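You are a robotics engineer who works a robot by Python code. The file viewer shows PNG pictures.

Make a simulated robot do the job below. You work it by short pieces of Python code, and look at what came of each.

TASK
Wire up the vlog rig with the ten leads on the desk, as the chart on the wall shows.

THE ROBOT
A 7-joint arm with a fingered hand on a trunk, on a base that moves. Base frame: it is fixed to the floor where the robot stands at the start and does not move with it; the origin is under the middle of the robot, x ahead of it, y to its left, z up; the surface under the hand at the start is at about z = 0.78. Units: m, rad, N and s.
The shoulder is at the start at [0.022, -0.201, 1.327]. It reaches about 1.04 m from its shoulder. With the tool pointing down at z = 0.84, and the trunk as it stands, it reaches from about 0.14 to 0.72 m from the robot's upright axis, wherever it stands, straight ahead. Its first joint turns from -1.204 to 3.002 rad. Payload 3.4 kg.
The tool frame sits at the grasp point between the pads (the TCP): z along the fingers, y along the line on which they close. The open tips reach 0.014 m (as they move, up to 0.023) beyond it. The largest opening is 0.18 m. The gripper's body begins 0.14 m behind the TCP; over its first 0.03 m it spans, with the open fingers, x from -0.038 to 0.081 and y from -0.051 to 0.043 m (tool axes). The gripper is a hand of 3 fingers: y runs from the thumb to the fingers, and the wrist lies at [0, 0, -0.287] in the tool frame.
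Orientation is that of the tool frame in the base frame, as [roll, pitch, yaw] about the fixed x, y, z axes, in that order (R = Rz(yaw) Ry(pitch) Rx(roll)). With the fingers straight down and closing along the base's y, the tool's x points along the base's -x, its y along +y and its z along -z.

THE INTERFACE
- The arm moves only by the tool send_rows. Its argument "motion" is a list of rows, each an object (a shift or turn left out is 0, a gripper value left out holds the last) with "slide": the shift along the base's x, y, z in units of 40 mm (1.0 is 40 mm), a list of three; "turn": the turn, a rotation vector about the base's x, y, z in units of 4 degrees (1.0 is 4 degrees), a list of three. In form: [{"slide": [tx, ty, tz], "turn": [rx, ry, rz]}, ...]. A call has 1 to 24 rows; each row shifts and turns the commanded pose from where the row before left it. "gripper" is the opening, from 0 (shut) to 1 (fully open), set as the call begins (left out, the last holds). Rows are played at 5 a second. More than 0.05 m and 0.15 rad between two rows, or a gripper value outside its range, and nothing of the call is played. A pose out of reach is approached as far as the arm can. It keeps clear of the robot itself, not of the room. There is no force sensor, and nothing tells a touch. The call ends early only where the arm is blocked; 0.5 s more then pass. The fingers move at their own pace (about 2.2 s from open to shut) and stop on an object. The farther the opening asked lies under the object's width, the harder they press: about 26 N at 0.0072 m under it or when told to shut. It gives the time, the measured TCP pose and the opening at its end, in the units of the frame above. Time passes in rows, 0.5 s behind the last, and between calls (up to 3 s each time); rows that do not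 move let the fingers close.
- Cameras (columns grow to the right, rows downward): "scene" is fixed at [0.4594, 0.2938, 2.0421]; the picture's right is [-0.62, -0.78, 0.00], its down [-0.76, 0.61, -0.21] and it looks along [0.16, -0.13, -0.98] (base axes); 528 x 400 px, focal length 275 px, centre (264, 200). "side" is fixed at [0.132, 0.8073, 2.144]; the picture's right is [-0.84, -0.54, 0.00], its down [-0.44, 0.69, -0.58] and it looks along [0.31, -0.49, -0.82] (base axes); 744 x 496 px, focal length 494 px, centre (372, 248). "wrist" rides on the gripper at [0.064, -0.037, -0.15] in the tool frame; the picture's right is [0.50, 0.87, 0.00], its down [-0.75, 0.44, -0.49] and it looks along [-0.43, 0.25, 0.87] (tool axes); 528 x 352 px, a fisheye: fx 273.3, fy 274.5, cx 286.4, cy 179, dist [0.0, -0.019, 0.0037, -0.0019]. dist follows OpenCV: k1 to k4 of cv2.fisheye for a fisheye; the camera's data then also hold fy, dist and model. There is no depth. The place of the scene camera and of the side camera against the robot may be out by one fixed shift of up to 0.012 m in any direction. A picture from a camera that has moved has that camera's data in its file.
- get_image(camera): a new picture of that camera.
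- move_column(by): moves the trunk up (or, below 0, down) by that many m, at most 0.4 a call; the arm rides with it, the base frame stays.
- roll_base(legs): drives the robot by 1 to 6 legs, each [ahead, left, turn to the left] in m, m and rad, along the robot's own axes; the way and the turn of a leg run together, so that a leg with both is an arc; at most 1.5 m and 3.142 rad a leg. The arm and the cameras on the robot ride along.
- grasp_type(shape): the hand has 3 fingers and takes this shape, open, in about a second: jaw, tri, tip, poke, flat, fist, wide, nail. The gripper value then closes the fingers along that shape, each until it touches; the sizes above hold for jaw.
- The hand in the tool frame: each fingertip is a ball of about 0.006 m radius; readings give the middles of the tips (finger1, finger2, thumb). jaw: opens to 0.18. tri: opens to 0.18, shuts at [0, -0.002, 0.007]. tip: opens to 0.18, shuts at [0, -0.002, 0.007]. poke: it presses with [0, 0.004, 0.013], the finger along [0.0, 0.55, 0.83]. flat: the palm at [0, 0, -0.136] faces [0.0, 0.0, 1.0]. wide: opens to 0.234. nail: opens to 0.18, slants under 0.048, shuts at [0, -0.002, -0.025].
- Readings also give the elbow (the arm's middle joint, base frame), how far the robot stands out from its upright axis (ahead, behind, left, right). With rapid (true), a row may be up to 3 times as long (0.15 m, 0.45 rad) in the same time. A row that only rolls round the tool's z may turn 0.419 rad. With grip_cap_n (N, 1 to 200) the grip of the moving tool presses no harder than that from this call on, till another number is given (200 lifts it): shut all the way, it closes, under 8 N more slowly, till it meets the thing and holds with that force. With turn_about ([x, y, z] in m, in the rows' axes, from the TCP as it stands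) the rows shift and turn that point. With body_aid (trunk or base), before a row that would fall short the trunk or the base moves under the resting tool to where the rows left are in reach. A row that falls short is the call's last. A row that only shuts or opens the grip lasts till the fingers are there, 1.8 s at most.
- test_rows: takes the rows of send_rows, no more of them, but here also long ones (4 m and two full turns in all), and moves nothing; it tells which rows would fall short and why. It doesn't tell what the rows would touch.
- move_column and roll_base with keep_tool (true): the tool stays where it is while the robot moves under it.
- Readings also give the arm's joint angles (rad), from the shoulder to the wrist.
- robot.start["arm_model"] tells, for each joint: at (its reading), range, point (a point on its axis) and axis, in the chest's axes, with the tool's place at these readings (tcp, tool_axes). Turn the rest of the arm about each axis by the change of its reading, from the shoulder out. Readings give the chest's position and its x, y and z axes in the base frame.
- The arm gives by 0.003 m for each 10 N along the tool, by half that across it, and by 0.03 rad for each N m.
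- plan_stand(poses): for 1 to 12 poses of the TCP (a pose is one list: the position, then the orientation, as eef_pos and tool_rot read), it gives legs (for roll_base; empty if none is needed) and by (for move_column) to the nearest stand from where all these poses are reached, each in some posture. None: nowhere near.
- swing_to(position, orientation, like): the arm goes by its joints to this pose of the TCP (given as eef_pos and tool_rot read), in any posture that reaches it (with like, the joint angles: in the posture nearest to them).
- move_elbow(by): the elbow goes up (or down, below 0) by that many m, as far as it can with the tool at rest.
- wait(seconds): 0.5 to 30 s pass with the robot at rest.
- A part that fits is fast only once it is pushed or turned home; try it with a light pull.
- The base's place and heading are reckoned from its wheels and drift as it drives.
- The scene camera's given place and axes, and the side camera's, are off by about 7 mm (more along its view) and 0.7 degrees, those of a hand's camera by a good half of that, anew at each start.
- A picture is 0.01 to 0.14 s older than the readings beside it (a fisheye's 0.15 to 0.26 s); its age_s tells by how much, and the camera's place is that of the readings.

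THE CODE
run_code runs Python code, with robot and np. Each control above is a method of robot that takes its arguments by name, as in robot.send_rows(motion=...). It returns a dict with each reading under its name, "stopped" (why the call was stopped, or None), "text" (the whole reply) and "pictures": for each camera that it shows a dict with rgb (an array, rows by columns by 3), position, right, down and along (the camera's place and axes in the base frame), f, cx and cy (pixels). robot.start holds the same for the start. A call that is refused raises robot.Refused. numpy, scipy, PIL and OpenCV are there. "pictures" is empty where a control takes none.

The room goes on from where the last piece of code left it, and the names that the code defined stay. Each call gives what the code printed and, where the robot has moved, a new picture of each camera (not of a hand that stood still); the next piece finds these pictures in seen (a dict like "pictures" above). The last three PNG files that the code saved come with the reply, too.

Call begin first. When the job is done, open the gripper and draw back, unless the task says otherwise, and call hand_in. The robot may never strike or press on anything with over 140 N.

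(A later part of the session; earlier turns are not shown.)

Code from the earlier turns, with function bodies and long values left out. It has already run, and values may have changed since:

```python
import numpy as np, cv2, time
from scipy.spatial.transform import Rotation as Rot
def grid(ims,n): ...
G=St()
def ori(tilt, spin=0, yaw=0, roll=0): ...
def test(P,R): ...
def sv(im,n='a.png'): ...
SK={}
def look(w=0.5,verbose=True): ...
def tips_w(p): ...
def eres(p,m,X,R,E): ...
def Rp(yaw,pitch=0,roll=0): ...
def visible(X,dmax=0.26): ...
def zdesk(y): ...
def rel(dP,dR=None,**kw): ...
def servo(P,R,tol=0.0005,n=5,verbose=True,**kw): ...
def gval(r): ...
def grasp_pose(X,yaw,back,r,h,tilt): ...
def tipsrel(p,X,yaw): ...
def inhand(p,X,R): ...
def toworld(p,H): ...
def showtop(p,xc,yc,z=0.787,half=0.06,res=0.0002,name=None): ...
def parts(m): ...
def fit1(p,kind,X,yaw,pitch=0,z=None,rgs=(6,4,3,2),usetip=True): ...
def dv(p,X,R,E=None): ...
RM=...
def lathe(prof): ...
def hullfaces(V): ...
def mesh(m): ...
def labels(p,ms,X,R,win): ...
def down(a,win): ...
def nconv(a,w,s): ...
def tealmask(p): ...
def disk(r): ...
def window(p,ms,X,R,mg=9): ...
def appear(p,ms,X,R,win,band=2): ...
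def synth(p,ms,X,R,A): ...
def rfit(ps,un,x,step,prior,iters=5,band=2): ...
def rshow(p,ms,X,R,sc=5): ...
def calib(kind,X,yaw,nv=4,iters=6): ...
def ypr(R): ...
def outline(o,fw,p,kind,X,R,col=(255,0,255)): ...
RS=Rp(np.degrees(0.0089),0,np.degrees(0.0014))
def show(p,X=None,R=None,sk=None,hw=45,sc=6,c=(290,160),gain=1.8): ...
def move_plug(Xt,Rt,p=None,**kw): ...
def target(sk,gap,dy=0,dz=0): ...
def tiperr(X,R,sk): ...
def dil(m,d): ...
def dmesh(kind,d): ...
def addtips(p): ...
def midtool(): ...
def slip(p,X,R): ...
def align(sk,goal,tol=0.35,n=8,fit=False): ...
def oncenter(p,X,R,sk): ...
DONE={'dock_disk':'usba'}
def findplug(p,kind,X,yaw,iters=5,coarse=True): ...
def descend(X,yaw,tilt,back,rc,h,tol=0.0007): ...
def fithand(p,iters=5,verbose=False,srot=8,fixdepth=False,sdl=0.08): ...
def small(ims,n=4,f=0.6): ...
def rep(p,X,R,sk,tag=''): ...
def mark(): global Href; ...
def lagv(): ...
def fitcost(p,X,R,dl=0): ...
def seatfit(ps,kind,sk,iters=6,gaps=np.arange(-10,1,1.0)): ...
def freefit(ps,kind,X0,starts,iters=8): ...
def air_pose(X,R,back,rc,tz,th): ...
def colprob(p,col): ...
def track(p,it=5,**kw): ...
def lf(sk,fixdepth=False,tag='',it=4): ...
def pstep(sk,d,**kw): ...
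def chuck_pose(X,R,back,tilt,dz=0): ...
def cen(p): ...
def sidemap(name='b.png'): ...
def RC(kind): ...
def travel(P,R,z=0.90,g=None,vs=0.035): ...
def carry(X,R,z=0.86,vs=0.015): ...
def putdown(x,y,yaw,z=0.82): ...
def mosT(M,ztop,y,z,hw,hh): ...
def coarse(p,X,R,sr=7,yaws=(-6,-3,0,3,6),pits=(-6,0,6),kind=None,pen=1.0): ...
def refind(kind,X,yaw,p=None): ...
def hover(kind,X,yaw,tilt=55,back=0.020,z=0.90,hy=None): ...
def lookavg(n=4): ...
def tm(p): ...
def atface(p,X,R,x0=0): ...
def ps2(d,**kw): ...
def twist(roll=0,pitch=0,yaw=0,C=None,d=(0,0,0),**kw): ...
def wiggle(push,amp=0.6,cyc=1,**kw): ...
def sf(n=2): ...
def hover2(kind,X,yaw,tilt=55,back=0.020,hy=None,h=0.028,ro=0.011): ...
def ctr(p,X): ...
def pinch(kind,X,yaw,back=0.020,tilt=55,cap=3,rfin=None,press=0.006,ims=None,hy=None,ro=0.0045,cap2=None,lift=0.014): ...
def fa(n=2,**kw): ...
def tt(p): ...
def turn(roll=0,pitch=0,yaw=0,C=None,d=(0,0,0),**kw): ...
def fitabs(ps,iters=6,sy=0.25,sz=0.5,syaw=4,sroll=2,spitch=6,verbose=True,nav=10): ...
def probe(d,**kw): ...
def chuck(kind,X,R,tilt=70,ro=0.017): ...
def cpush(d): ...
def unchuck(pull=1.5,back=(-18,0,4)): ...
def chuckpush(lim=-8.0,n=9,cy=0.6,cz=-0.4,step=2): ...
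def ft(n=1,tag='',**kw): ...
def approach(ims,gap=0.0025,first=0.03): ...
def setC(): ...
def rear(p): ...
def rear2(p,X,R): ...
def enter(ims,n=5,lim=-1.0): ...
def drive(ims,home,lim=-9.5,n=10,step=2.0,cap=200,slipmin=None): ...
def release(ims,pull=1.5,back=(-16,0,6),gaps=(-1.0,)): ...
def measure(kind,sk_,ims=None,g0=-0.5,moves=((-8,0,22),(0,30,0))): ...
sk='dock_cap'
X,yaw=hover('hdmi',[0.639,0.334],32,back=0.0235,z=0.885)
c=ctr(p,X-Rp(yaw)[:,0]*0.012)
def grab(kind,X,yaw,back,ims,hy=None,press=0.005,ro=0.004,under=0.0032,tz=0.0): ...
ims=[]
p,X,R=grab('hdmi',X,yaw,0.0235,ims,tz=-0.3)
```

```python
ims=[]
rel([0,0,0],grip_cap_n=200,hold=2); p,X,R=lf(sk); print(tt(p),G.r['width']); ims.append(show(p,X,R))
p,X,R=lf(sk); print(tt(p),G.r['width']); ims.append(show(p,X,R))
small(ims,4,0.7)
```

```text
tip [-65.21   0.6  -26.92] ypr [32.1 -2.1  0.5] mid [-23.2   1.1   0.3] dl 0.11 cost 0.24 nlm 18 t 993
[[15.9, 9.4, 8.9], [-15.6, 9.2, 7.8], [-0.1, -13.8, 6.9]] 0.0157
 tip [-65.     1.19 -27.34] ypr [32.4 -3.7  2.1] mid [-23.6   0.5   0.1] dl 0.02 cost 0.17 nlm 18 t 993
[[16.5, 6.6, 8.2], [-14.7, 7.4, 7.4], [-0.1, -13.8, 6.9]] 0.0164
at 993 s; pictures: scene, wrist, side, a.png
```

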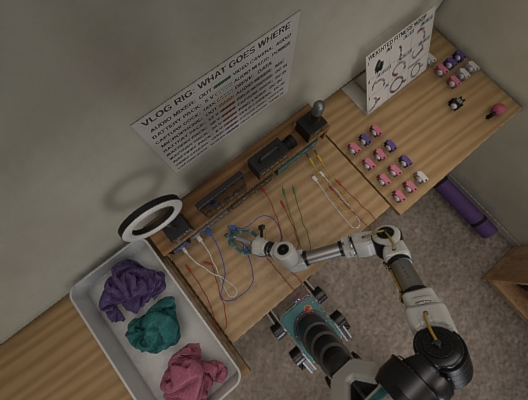

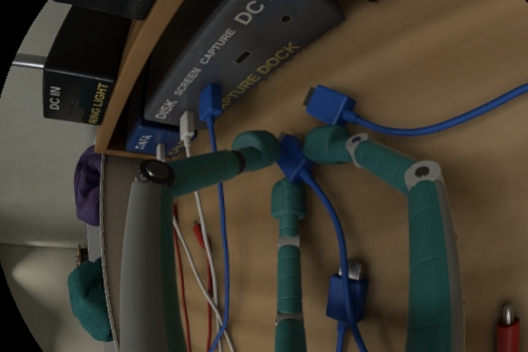

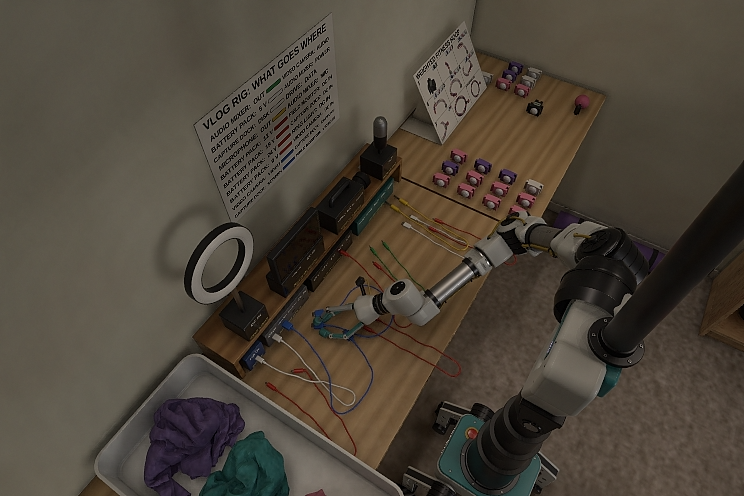

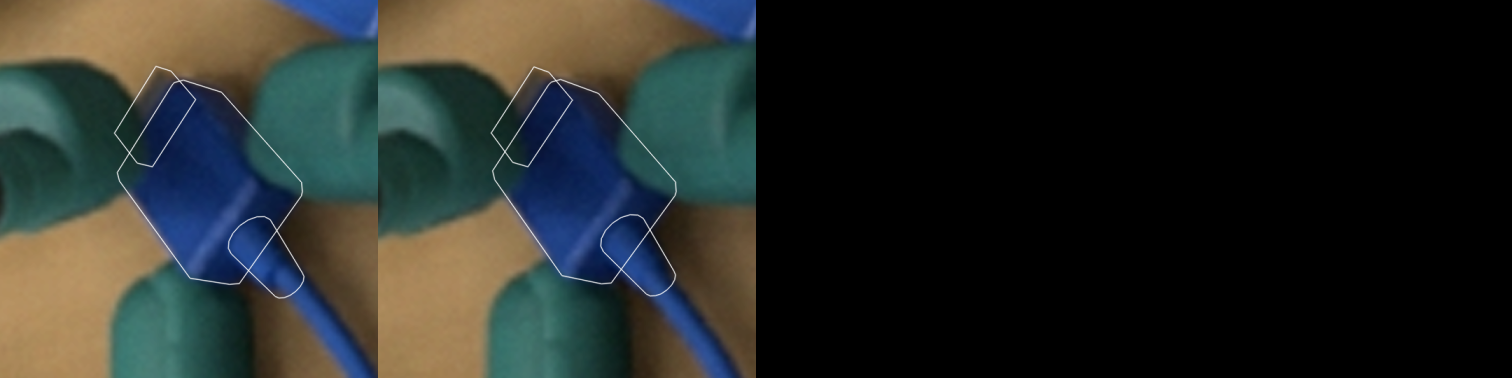

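```python
ims=[]
rel([0,0,0.03],vs=0.01,grip_cap_n=3); G.ft=[[],[],[]]; G.tz=0.0; p,X,R=lf(sk); print(tt(p),G.r['width'])
SK['dock_cap']=SK['dock_cap']+np.array([0,0.0003,0.0001])
p,X,R=approach(ims); p,X,R=enter(ims); print(tt(p),G.r['width']); ims.append(show(p)); small(ims,4,0.8)
```

```text
tip [-65.15   1.32   3.36] ypr [32.  -3.2  1.8] mid [-22.5   1.1  -0.1] dl -0.01 cost 0.22 nlm 17 t 995
[[14.4, 6.4, 7.7], [-14.8, 6.6, 8.0], [-0.1, -13.8, 6.9]] 0.0165
far tip [-29.22  -0.54   1.78] ypr [ 0.5  1.4 -2. ] mid [-23.3   0.6   0. ] oc [-27.3   0.3   0.1  -2.6] lag [30.4 16.2 -3.8] c 0.21 n 16 t 999
8 tip [-7.23 -0.28  1.17] ypr [-1.5  1.7 -0.8] mid [-23.5   0.7  -0.1] oc [-6.1  0.2  0.1 -1.7] lag [22.2  1.3 -0.8] c 0.19 n 17 t 1001
3 tip [-4.27  1.6  -0.26] ypr [ 1.2 -1.5  1.2] mid [-23.3   0.7  -0.2] oc [-5.2  1.1  0.6  1.4] lag [21.1  2.1 -0.3] c 0.19 n 15 t 1003
al tip [-3.34  0.18 -0.79] ypr [ 0.9 -1.7  1.4] mid [-23.3   0.8   0. ] oc [-4.1 -0.2 -0.1  1.1] lag [22.   2.3 -0.7] c 0.18 n 16 t 1005
al tip [-2.85  0.09 -0.98] ypr [ 0.9 -0.5  0.7] mid [-23.2   0.7   0.1] oc [-3.7 -0.3 -0.2  1.3] lag [21.9  1.7 -1.4] c 0.17 n 17 t 1006
al tip [-3.54 -0.98 -0.24] ypr [ 1.  -0.6  0.8] mid [-23.    0.7   0. ] oc [-3.3 -0.9 -0.4 -0.3] lag [21.4  0.6 -1.3] c 0.17 n 16 t 1008
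al tip [-3.53  0.09 -0.41] ypr [ 0.8 -0.4  0.6] mid [-23.1   0.8   0.1] oc [-3.9 -0.1 -0.   0.6] lag [21.4  1.2 -1.6] c 0.17 n 16 t 1010
in tip [-1.18 -0.57  1.68] ypr [ 0.2  1.9 -0.1] mid [-23.    0.8   0.1] oc [ 0.5  0.2  0.1 -2.5] lag [-0.8 -0.3  0.5] c 0.18 n 17 t 1011
      rear [-33.   -0.7   0.6] [-31.4   0.1  -0.9]
in tip [-0.55 -0.61  1.56] ypr [0.2 1.7 0.2] mid [-22.8   0.7   0.2] oc [ 1.1  0.1  0.1 -2.3] lag [-1.1 -0.8  1. ] c 0.18 n 13 t 1012
      rear [-32.2  -0.8   0.7] [-30.9   0.   -0.9]
[[14.1, 7.0, 8.0], [-14.2, 8.0, 6.8], [-0.1, -13.8, 6.9]] 0.0162
at 1012 s; pictures: scene, wrist, side, a.png
```

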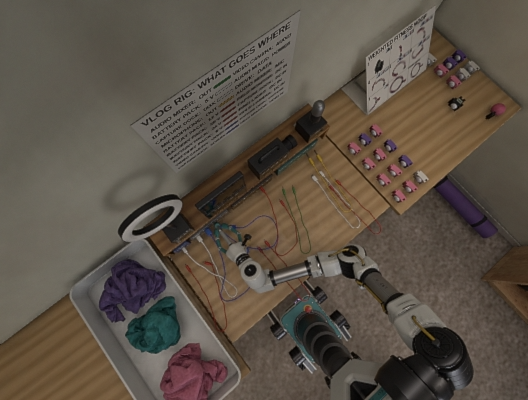

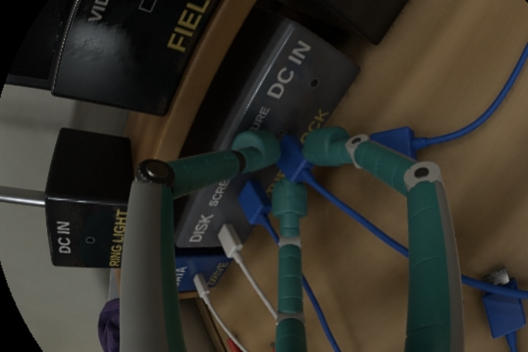

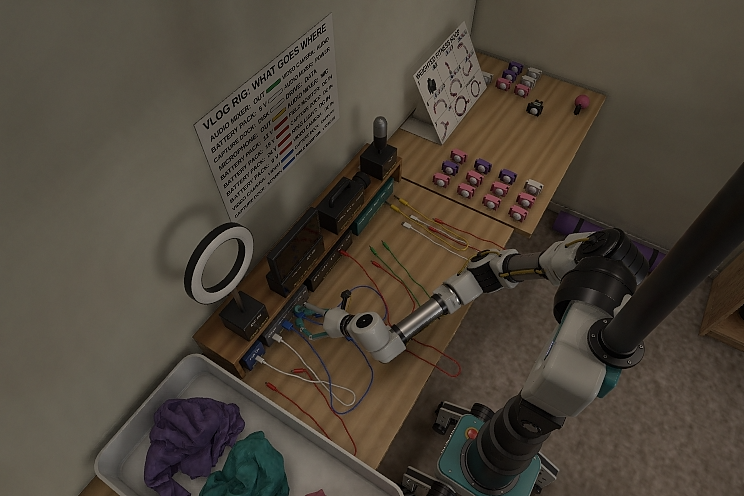

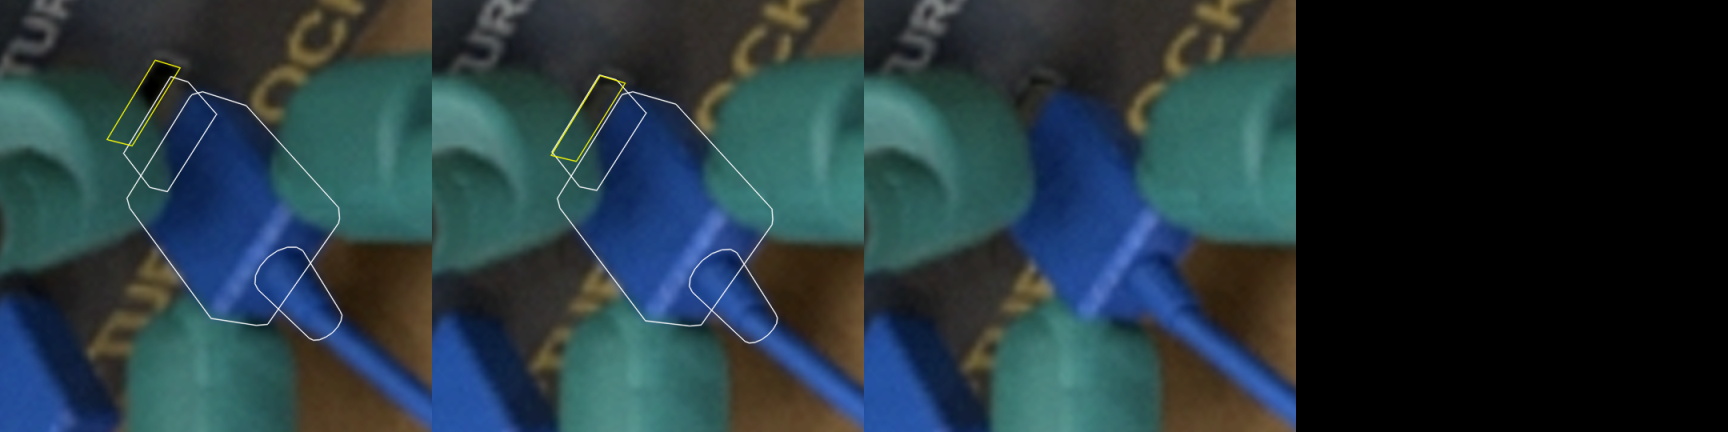

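```python
def drive(ims,lim=-9.0,n=10,step=2.0,cap=200,fit=True):
    e=rear(G.p); first=True; xs=[e[0]]; Lt=RM[G.kind]['Lt']; home=-G.back*1e3-0.5
    for k in range(n):
        kw=dict(grip_cap_n=cap) if first else {}
        rel(RS@np.array([step if not first else 1.0,-np.clip(e[1],-1.5,1.5)*0.8-0.25*(not first),-np.clip(e[2],-1.5,1.5)*0.8])*1e-3,vs=0.002,**kw); first=False
        p=look(0.5,False); e=rear(p); l=lagv(); th=(tips_w(p)[2]-SK[sk])@RS*1e3; addtips(p)
        s=''
        if fit:
            X,R=track(p,3,fixdepth=True); s='gap %.1f oc %.1f ypr %s c %.2f'%(RS[:,0]@(X-SK[sk])*1e3,oncenter(p,X,R,sk)[0],np.round(ypr(RS.T@R),1),G.cost)
        print('dr rear',np.round(e,1),'(home %.1f)'%home,'lag',np.round(l,1),'thumb %.1f'%th[0],s,'w',G.r['width'])
        if l[0]<lim or th[0]>-6.5 or e[0]>home+2.5: break
    X,R=toworld(p,G.H); ims.append(show(p,X,R,sk)); return p,X,R
ims=[]; p,X,R=drive(ims); ims.append(show(p)); small(ims,4,0.8)
```

```text
dr rear [-31.3   0.   -0.2] (home -23.7) lag [-1.2 -0.6  0.7] thumb -20.1 gap -8.4 oc 1.6 ypr [-0.7  3.2  0.9] c 0.18 w 0.0162
dr rear [-30.6   0.1  -0.2] (home -23.7) lag [-2.5 -0.3  0.5] thumb -19.4 gap -7.9 oc 1.9 ypr [-0.8  3.4  0.6] c 0.16 w 0.0163
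dr rear [-29.   -0.2  -0.5] (home -23.7) lag [-2.9 -0.2  0.1] thumb -17.8 gap -6.4 oc 3.4 ypr [-0.6  4.1  1. ] c 0.18 w 0.0164
dr rear [-27.9   0.3  -0.3] (home -23.7) lag [-3.8  0.4 -0.2] thumb -16.7 gap -5.4 oc 4.3 ypr [-0.9  4.   0.9] c 0.16 w 0.0164
dr rear [-27.1   0.   -0.1] (home -23.7) lag [-4.9  0.6 -0.2] thumb -15.8 gap -4.8 oc 4.8 ypr [-0.9  3.3  0.7] c 0.13 w 0.0165
dr rear [-24.1   0.    0.4] (home -23.7) lag [-4.   0.8  0.2] thumb -12.8 gap -1.4 oc 8.6 ypr [-0.8  2.2  1.6] c 0.13 w 0.0162
dr rear [-23.4   0.1  -0.3] (home -23.7) lag [-5.3  1.1 -0.2] thumb -12.1 gap -0.8 oc 8.6 ypr [-0.5  3.1  0.9] c 0.12 w 0.0161
dr rear [-22.7  -0.    0.3] (home -23.7) lag [-6.6  1.3  0.2] thumb -11.4 gap -0.7 oc 8.5 ypr [-0.2  2.2  0.5] c 0.11 w 0.0161
dr rear [-22.4  -0.1   0.2] (home -23.7) lag [-8.2  1.5  0.3] thumb -11.1 gap -0.5 oc 8.3 ypr [0.1 1.7 0.6] c 0.13 w 0.016
dr rear [-20.8  -0.1   0. ] (home -23.7) lag [-8.7  1.7  0.3] thumb -9.5 gap -0.5 oc 7.9 ypr [0.2 1.  1.2] c 0.12 w 0.016
at 1024 s; pictures: scene, wrist, side, a.png
```

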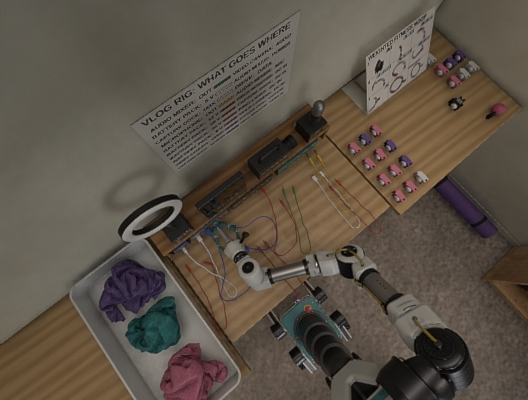

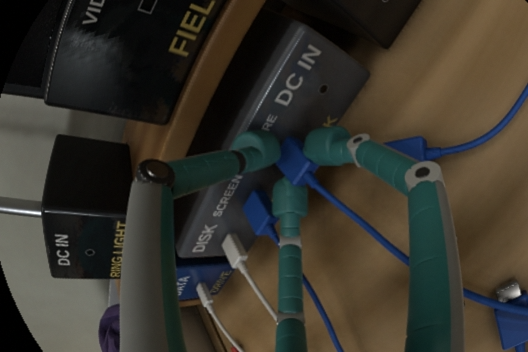

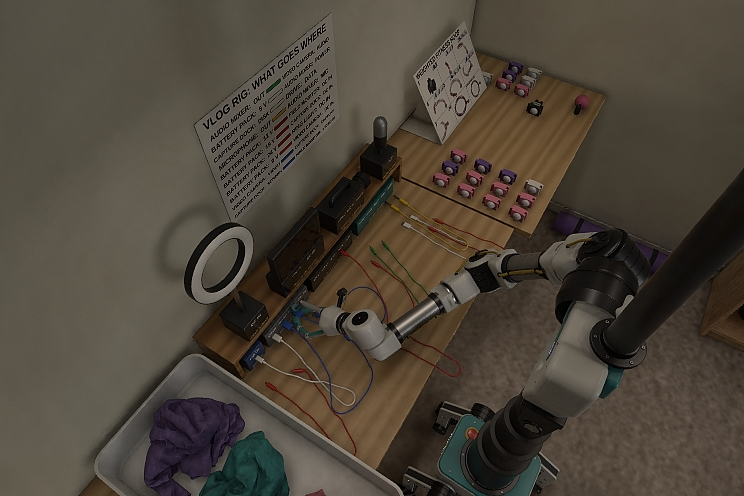

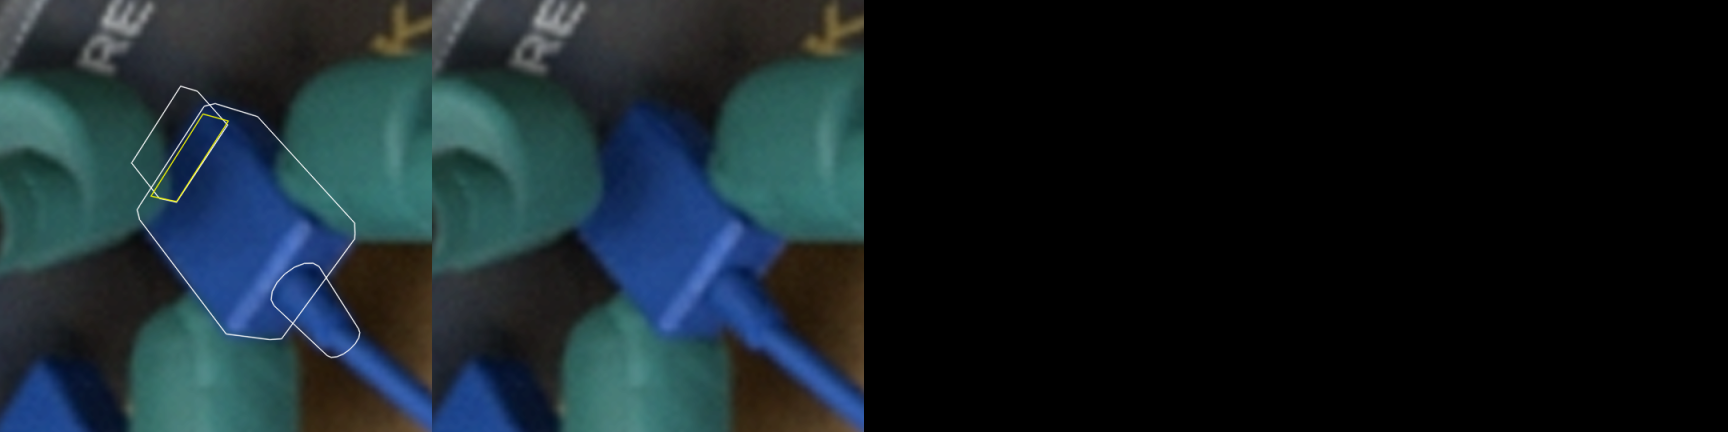

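```python
def release(ims,back=(-10,0,6),moves=((-8,0,20),(0,25,0))):
    l=lagv(); rel(RS@np.array([l[0]+0.8,l[1]*0.8,l[2]*0.8])*1e-3,vs=0.003); look(0.5,False)
    rel([0,0,0],grip_cap_n=2,hold=4)
    rc=RC(G.kind); rel([0,0,0],gripper=gval(rc+0.004),hold=2)
    rel(RS@np.array(back)*1e-3,vs=0.006,gripper=gval(rc+0.009),grip_cap_n=200)
    x=measure(G.kind,sk,ims,moves=moves); DONE[sk]=G.kind; return x
ims=[]; x=release(ims); small(ims,4,0.8)
```

```text
dock_cap body front (gap,y,z) [-1.66  0.17  0.38] ypr [-3.7 -2.8  1. ] dl 0.18 cost 0.13
at 1033 s; pictures: scene, wrist, side, a.png
```

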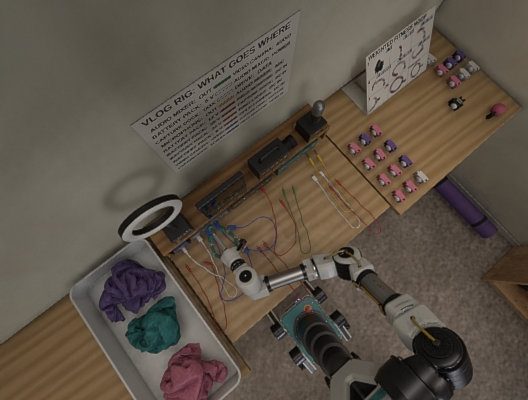

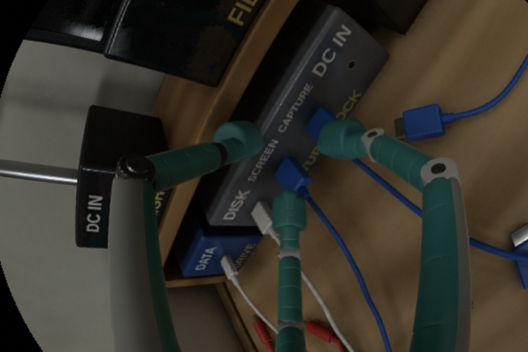

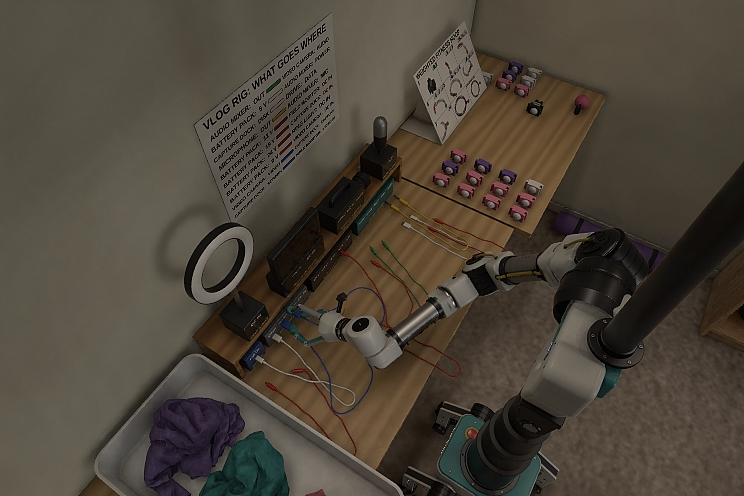

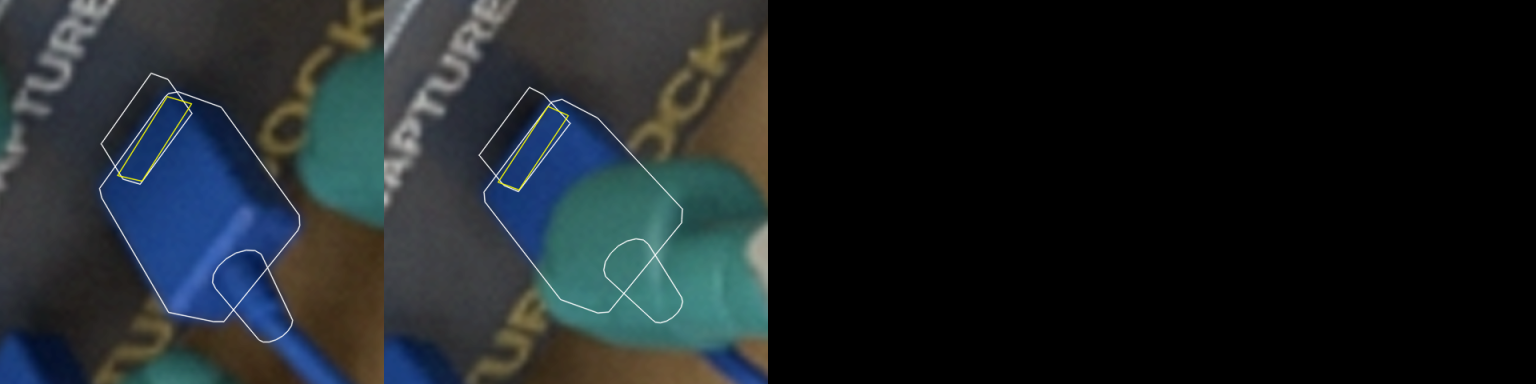

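```python
def finish(kind,ims,gap=0.0015,lim=-9.5,ro=None,moves=((-8,0,20),(0,22,0)),pre=True,cy=0.6,cz=-0.2,tilt=70):
    G.kind=kind; X=SK[sk]-RS[:,0]*gap; ro=ro or 0.018
    if pre:
        P,Rt=chuck_pose(X,RS,RM[kind]['Lb']*1e-3+0.0075,tilt,0.0); p=G.p
        rel(P+[-0.006,0,0.02]-p['Pt'],Rt@p['Rt'].T,vs=0.012,vr=0.06,gripper=gval(ro+0.002)); look(0.5,False)
    chuck(kind,X,RS,tilt,ro=ro); p=chuckpush(lim,n=12,cy=cy,cz=cz); ims.append(show(p,SK[sk]-RS[:,0]*0.0004,RS,sk,c=(280,145),hw=40))
    unchuck(pull=0,back=(-8,0,8)); x=measure(kind,sk,ims,moves=moves); DONE[sk]=kind; return x
ims=[]; x=finish('hdmi',ims,ro=0.02,moves=((-10,0,20),(0,-20,0))); small(ims,4,0.8)
```

```text
chuck cen [-36.8   1.4   0.2] w 0.005
[ 2.  -0.6 -0.3] cen [-36.6   1.   -0.9] lag [-1.7  0.1 -0.2] w 0.0054
[ 2.  -0.3  0.5] cen [-36.4   1.3  -1.3] lag [-3.3  0.4 -0.9] w 0.0058
[ 2.  -0.5  0.8] cen [-35.7   0.8  -1.2] lag [-4.4  0.5 -1.4] w 0.006
[ 2.  -0.1  0.7] cen [-35.2   0.1  -0.4] lag [-5.8  0.  -1.3] w 0.0061
[2.  0.4 0.1] cen [-35.2   0.2  -0.1] lag [-7.5 -0.1 -0.9] w 0.0064
[ 2.   0.3 -0.1] cen [-35.2   0.2   0. ] lag [-9.2 -0.4 -0.6] w 0.007
[ 2.   0.3 -0.2] cen [-35.2   0.1  -0.3] lag [-11.   -0.6  -0.5] w 0.0074
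[-11.   -0.6  -0.4] cen [-35.    0.2  -0. ] lag [-0.9 -0.1 -0.3] w 0.0063
dock_cap body front (gap,y,z) [-0.23  0.08 -0.08] ypr [0.4 1.3 0.3] dl 0.13 cost 0.15
at 1057 s; pictures: scene, wrist, side, a.png
```

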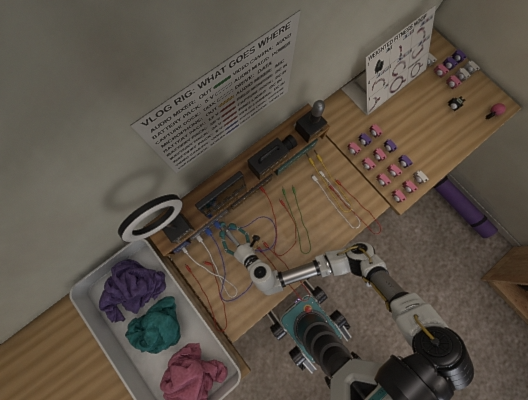

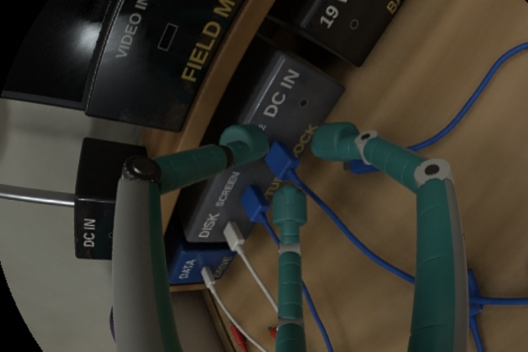

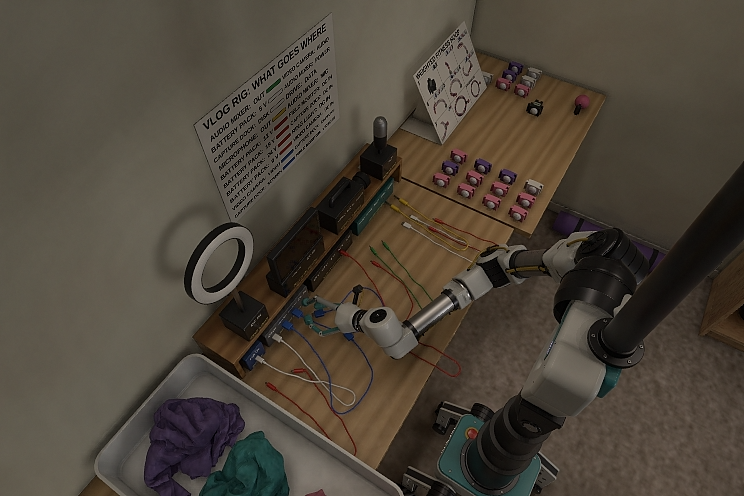

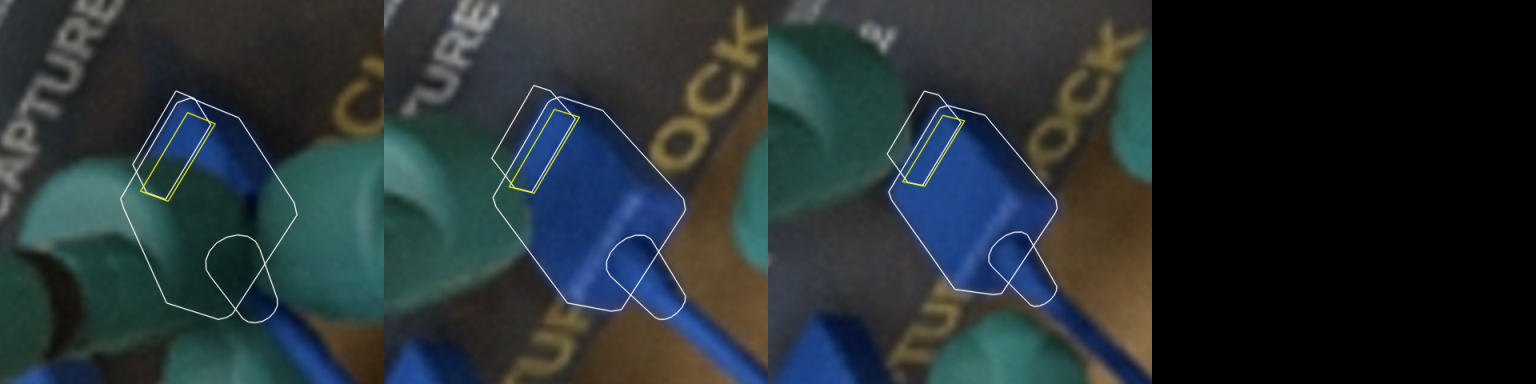

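```python
rel([-0.02,0,0.04],vs=0.02); look(0.5,False)
travel([0.50,-0.28,1.08],ori(40,90,0),z=1.0,g=gval(0.03)); look(0.5); sidemap('b.png')
```

```text
loc n 4 med 0.06 vs reading [-0.2 -0.8 -0.5 -1.2  0.9 -1.1] sd [0.56 0.43 0.54] vs cmd [-2.85 -1.56  0.11] [-0.24 -0.08  0.36]
at 1065 s; pictures: scene, wrist, side, b.png
```

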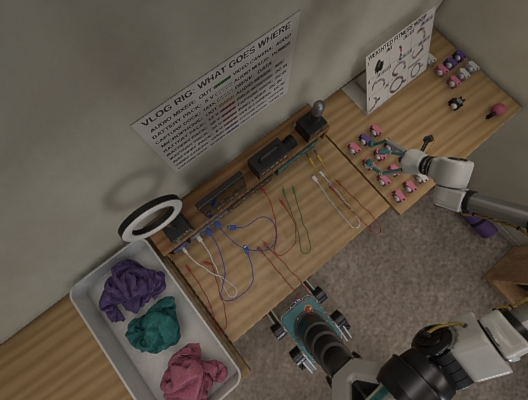

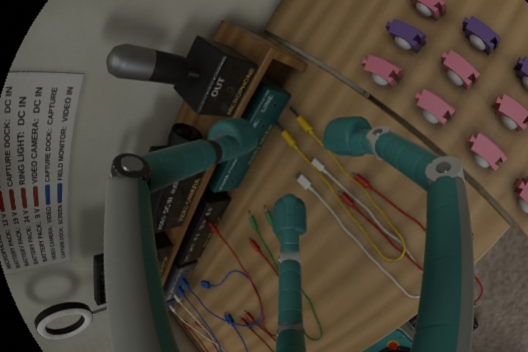

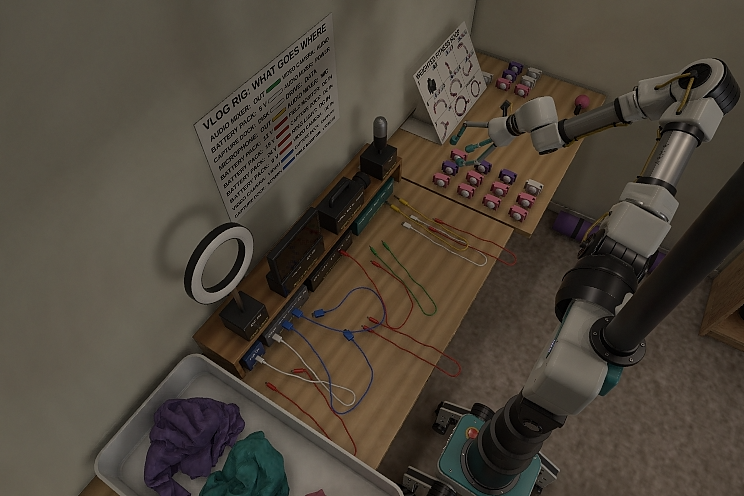

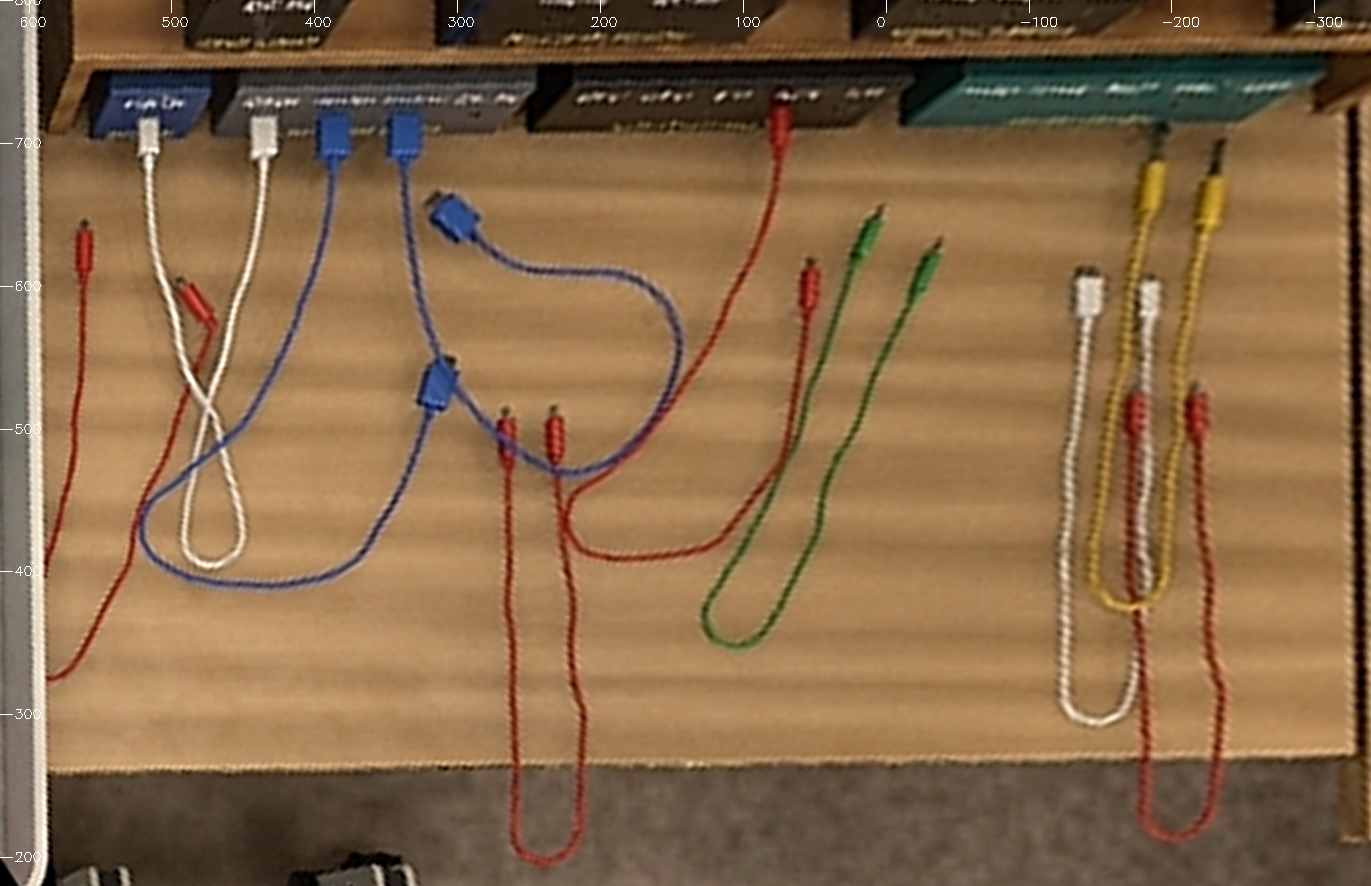

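```python
for q in([0.44,0.12,0.79],[0.40,0.12,0.86]): print(test(np.array(q),ori(55,90,0)))
sk='cam_vid'
travel([0.58,0.2,0.95],ori(55,90,20),z=0.98)
X,yaw=hover('hdmi',[0.661,0.306],52,back=0.021,z=0.90); p=G.p; print(G.r['elbow'])
c=ctr(p,X-Rp(yaw)[:,0]*0.012); small([show(p,X,Rp(yaw),c=c)],2,0.8)
```

```text
every row is in reach
fingertips at the last pose, as now bent (base frame): [[0.44, 0.093, 0.772], [0.44, 0.145, 0.772], [0.465, 0.119, 0.81]]
every row is in reach
fingertips at the last pose, as now bent (base frame): [[0.4, 0.093, 0.842], [0.4, 0.145, 0.842], [0.425, 0.119, 0.88]]
found [660.9 303.9 787.1] 48.6 cost 0.20 nlm 10
[0.2616, -0.1331, 1.117]
at 1075 s; pictures: scene, wrist, side, a.png
```

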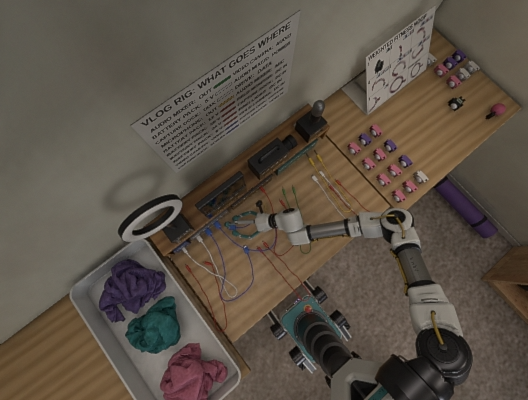

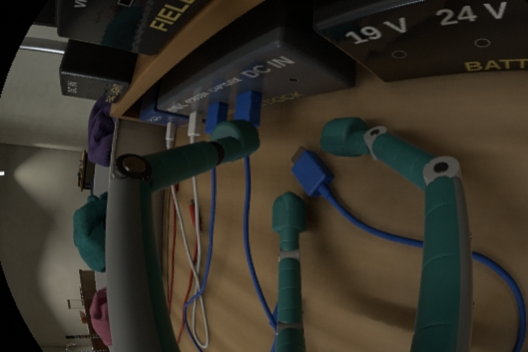

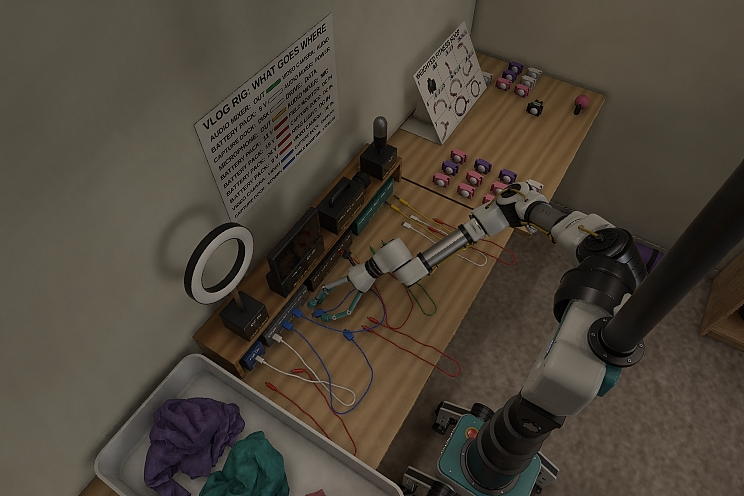

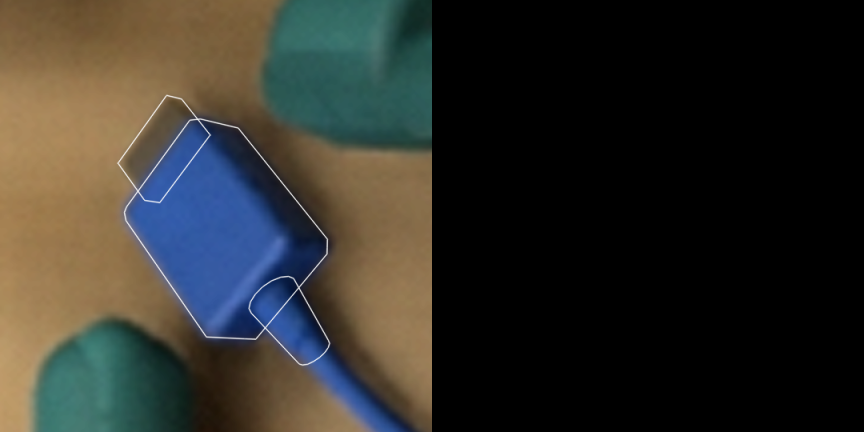

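```python
ims=[]
Xh,Rh=pinch('hdmi',X,yaw,back=0.018,rfin=RC('hdmi')-0.0012,cap=4,ims=ims,press=0.005,lift=0.01,ro=0.004)
def mp(x,y,z,yaw,vs=0.015,tag=None):
    move_plug(np.array([x,y,z]),Rp(yaw),vs=vs,vr=0.05); p=look(0.5,False); X,R=track(p,3)
    print(tag or 'at',np.round(X*1e3,0),np.round(ypr(R),1),'mid',np.round(R.T@(p['Pt']+p['Rt']@midtool()-X)*1e3,1),'c %.2f n %d'%(G.cost,p['nlm'])); return p,X,R
p,X,R=mp(0.64,0.28,0.85,45)
p,X,R=mp(0.60,0.17,0.87,20)
p,X,R=mp(0.50,0.11,0.87,0)
p,X,R=mp(0.44,0.11,0.85,0); ims.append(show(p,X,R))
small(ims,4,0.7)
```

```text
down [[-18.9, -17.0, 2.4], [-19.7, 18.9, 2.5], [-0.8, 0.7, 27.7]]
shut 0.0236 [[-20.5, -15.5, 0.5], [-19.7, 14.7, 0.9], [-8.5, -0.5, 18.1]] [2.16 1.25 0.  ] 2.1 lag [-0.3 -0.4  0.1]
lifted h=16.4 tip [-44.71 228.02 -18.45] ypr [50.4 -1.6  1.1] mid [-18.6   0.3  -0.6] dl 0.09 cost 0.22 nlm 9 t 1088
at [639. 280. 849.] [45.8  1.1  0.5] mid [-18.8   0.4  -0.7] c 0.26 n 18
at [600. 169. 872.] [19.6  0.8 -0.3] mid [-18.3   0.6  -1.2] c 0.23 n 22
at [501. 113. 871.] [0.5 5.5 0.2] mid [-18.8   0.4  -0.9] c 0.27 n 23
at [440. 107. 851.] [-0.2  0.2  0.6] mid [-19.    0.4  -0.8] c 0.26 n 19
at 1099 s; pictures: scene, wrist, side, a.png
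```

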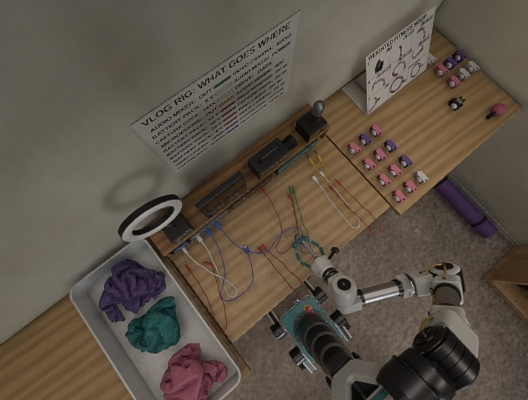

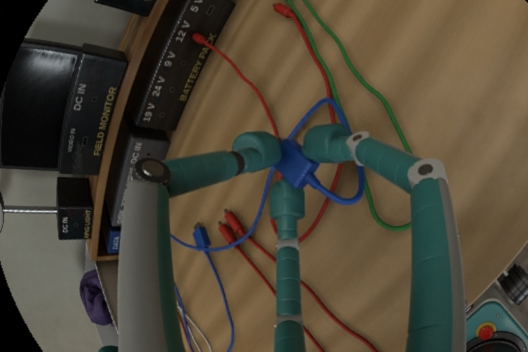

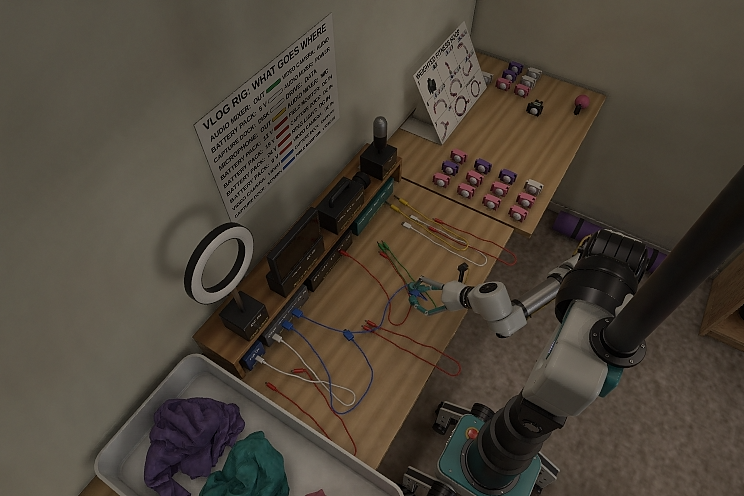

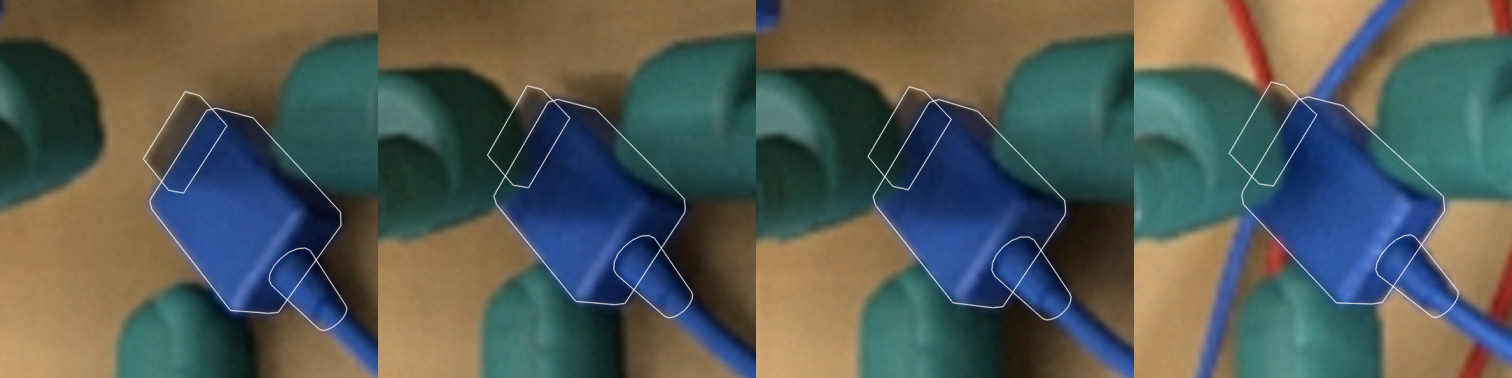

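```python
sidemap('b.png')
for q,R_ in(([0.30,0.12,1.05],ori(25,90,10)),([0.27,0.14,0.95],ori(25,90,10)),([0.28,0.10,0.90],ori(35,90,20)),([0.33,0.08,0.86],ori(45,90,20)),([0.38,0.08,0.80],ori(55,90,10))):
    print(q,test(np.array(q),R_).split('\n')[0][:250])
print(G.r['stands out'],G.r['elbow'],G.r['chest position'])
```

```text
[0.3, 0.12, 1.05] would fall short: row 1 (row 1: joint 4 at its end (1 is at the shoulder); short by 0.176 m and 0.367 rad; the last pose is in reach with the trunk moved by -0.25 m; with body_aid the robot looks for a place from which the rows are in reach)
[0.27, 0.14, 0.95] would fall short: row 1 (row 1: joint 4 at its end (1 is at the shoulder); short by 0.125 m and 0.332 rad; the last pose is in reach with the trunk moved by -0.4 m; with body_aid the robot looks for a place from which the rows are in reach)
[0.28, 0.1, 0.9] would fall short: row 1 (row 1: joint 4 at its end (1 is at the shoulder); short by 0.079 m and 0.244 rad; the last pose is in reach with the trunk moved by 0.05 m; with body_aid the robot looks for a place from which the rows are in reach)
[0.33, 0.08, 0.86] every row is in reach
[0.38, 0.08, 0.8] every row is in reach
[0.444, 0.271, 0.256, 0.552] [0.0091, -0.171, 1.0427] [0.0023, 0.29, 1.3229]
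at 1102 s; pictures: scene, wrist, side, b.png
```

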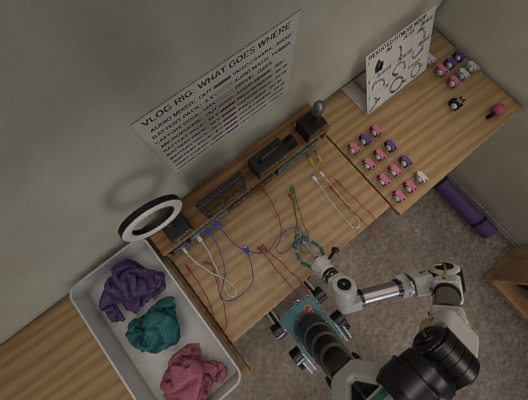

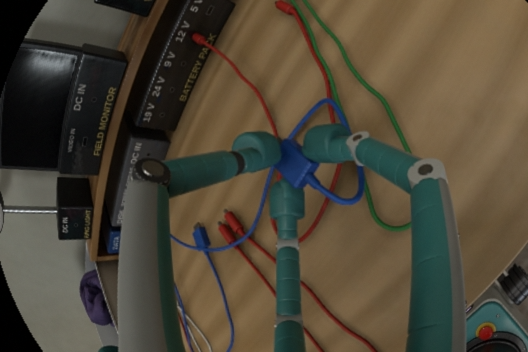

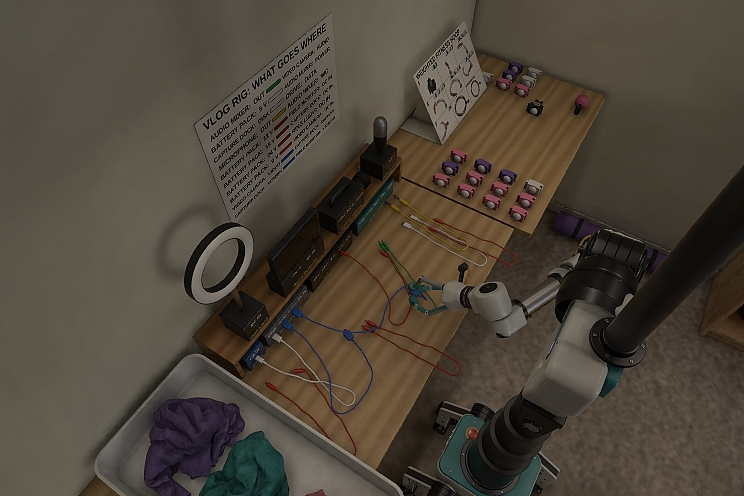

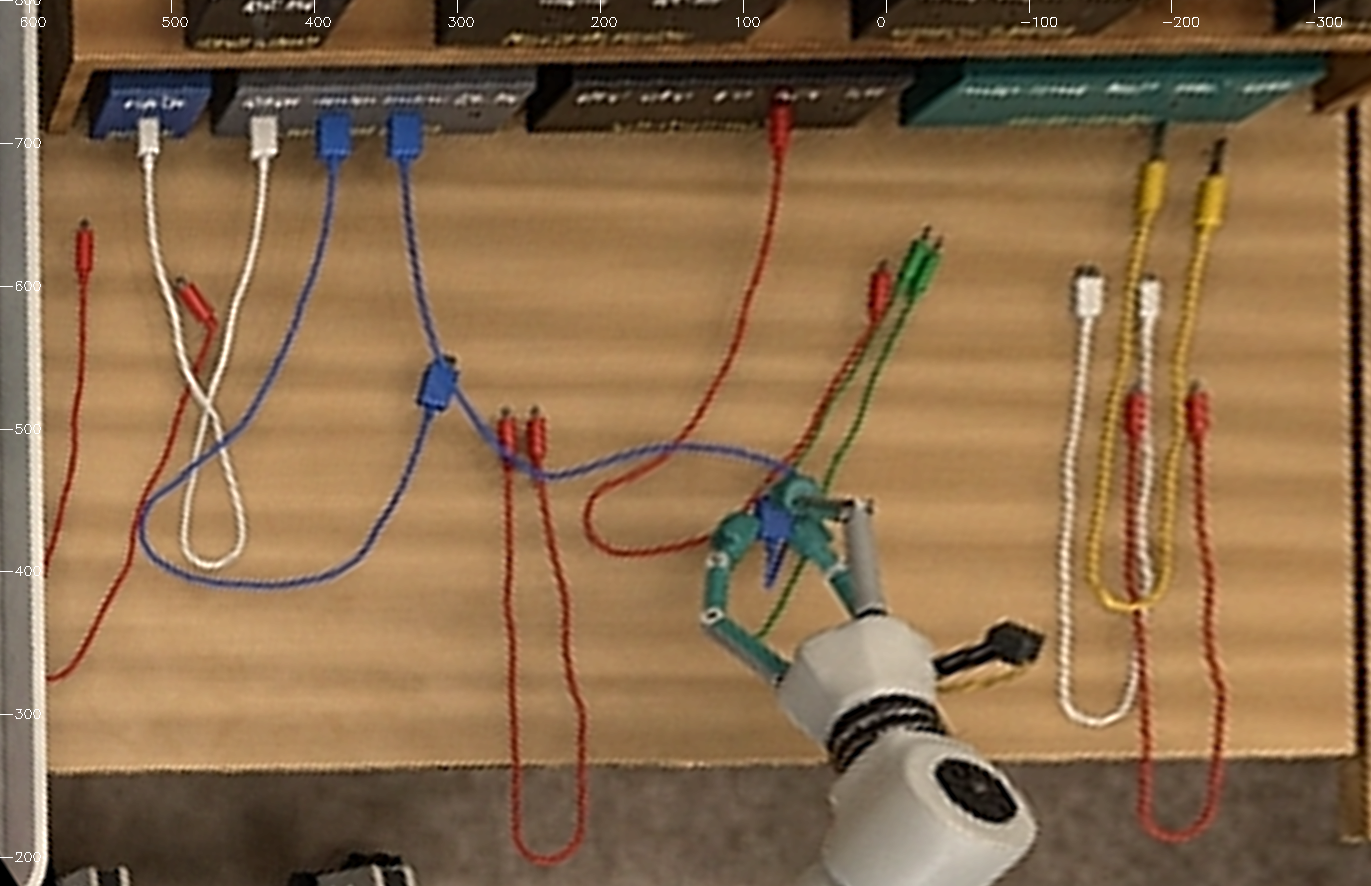

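```python
def tp(x,y,z,yaw,pitch=0):
    Rt=Rp(yaw,pitch)@G.H[1].T; return np.array([x,y,z])-Rt@G.H[0],Rt
path=[(0.50,0.18,1.00,0),(0.54,0.30,1.15,-15),(0.53,0.37,1.15,-15),(0.45,0.38,1.02,-15),(0.41,0.33,0.93,-10),(0.39,0.24,0.87,0),(0.39,0.16,0.83,0),(0.40,0.15,0.80,0)]
rows=[]; P0,R0t=G.p['Pt'],G.p['Rt']
for q in path:
    P1,R1=tp(*q); rows.append({'slide':((P1-P0)/0.04).tolist(),'turn':(Rot.from_matrix(R1@R0t.T).as_rotvec()/np.radians(4)).tolist()}); P0,R0t=P1,R1
print(robot.test_rows(motion=rows)['text'])
```

```text
every row is in reach
fingertips at the last pose, as now bent (base frame): [[0.381, 0.137, 0.799], [0.381, 0.167, 0.799], [0.394, 0.152, 0.816]]
at 1102 s; pictures: scene, wrist, side
```

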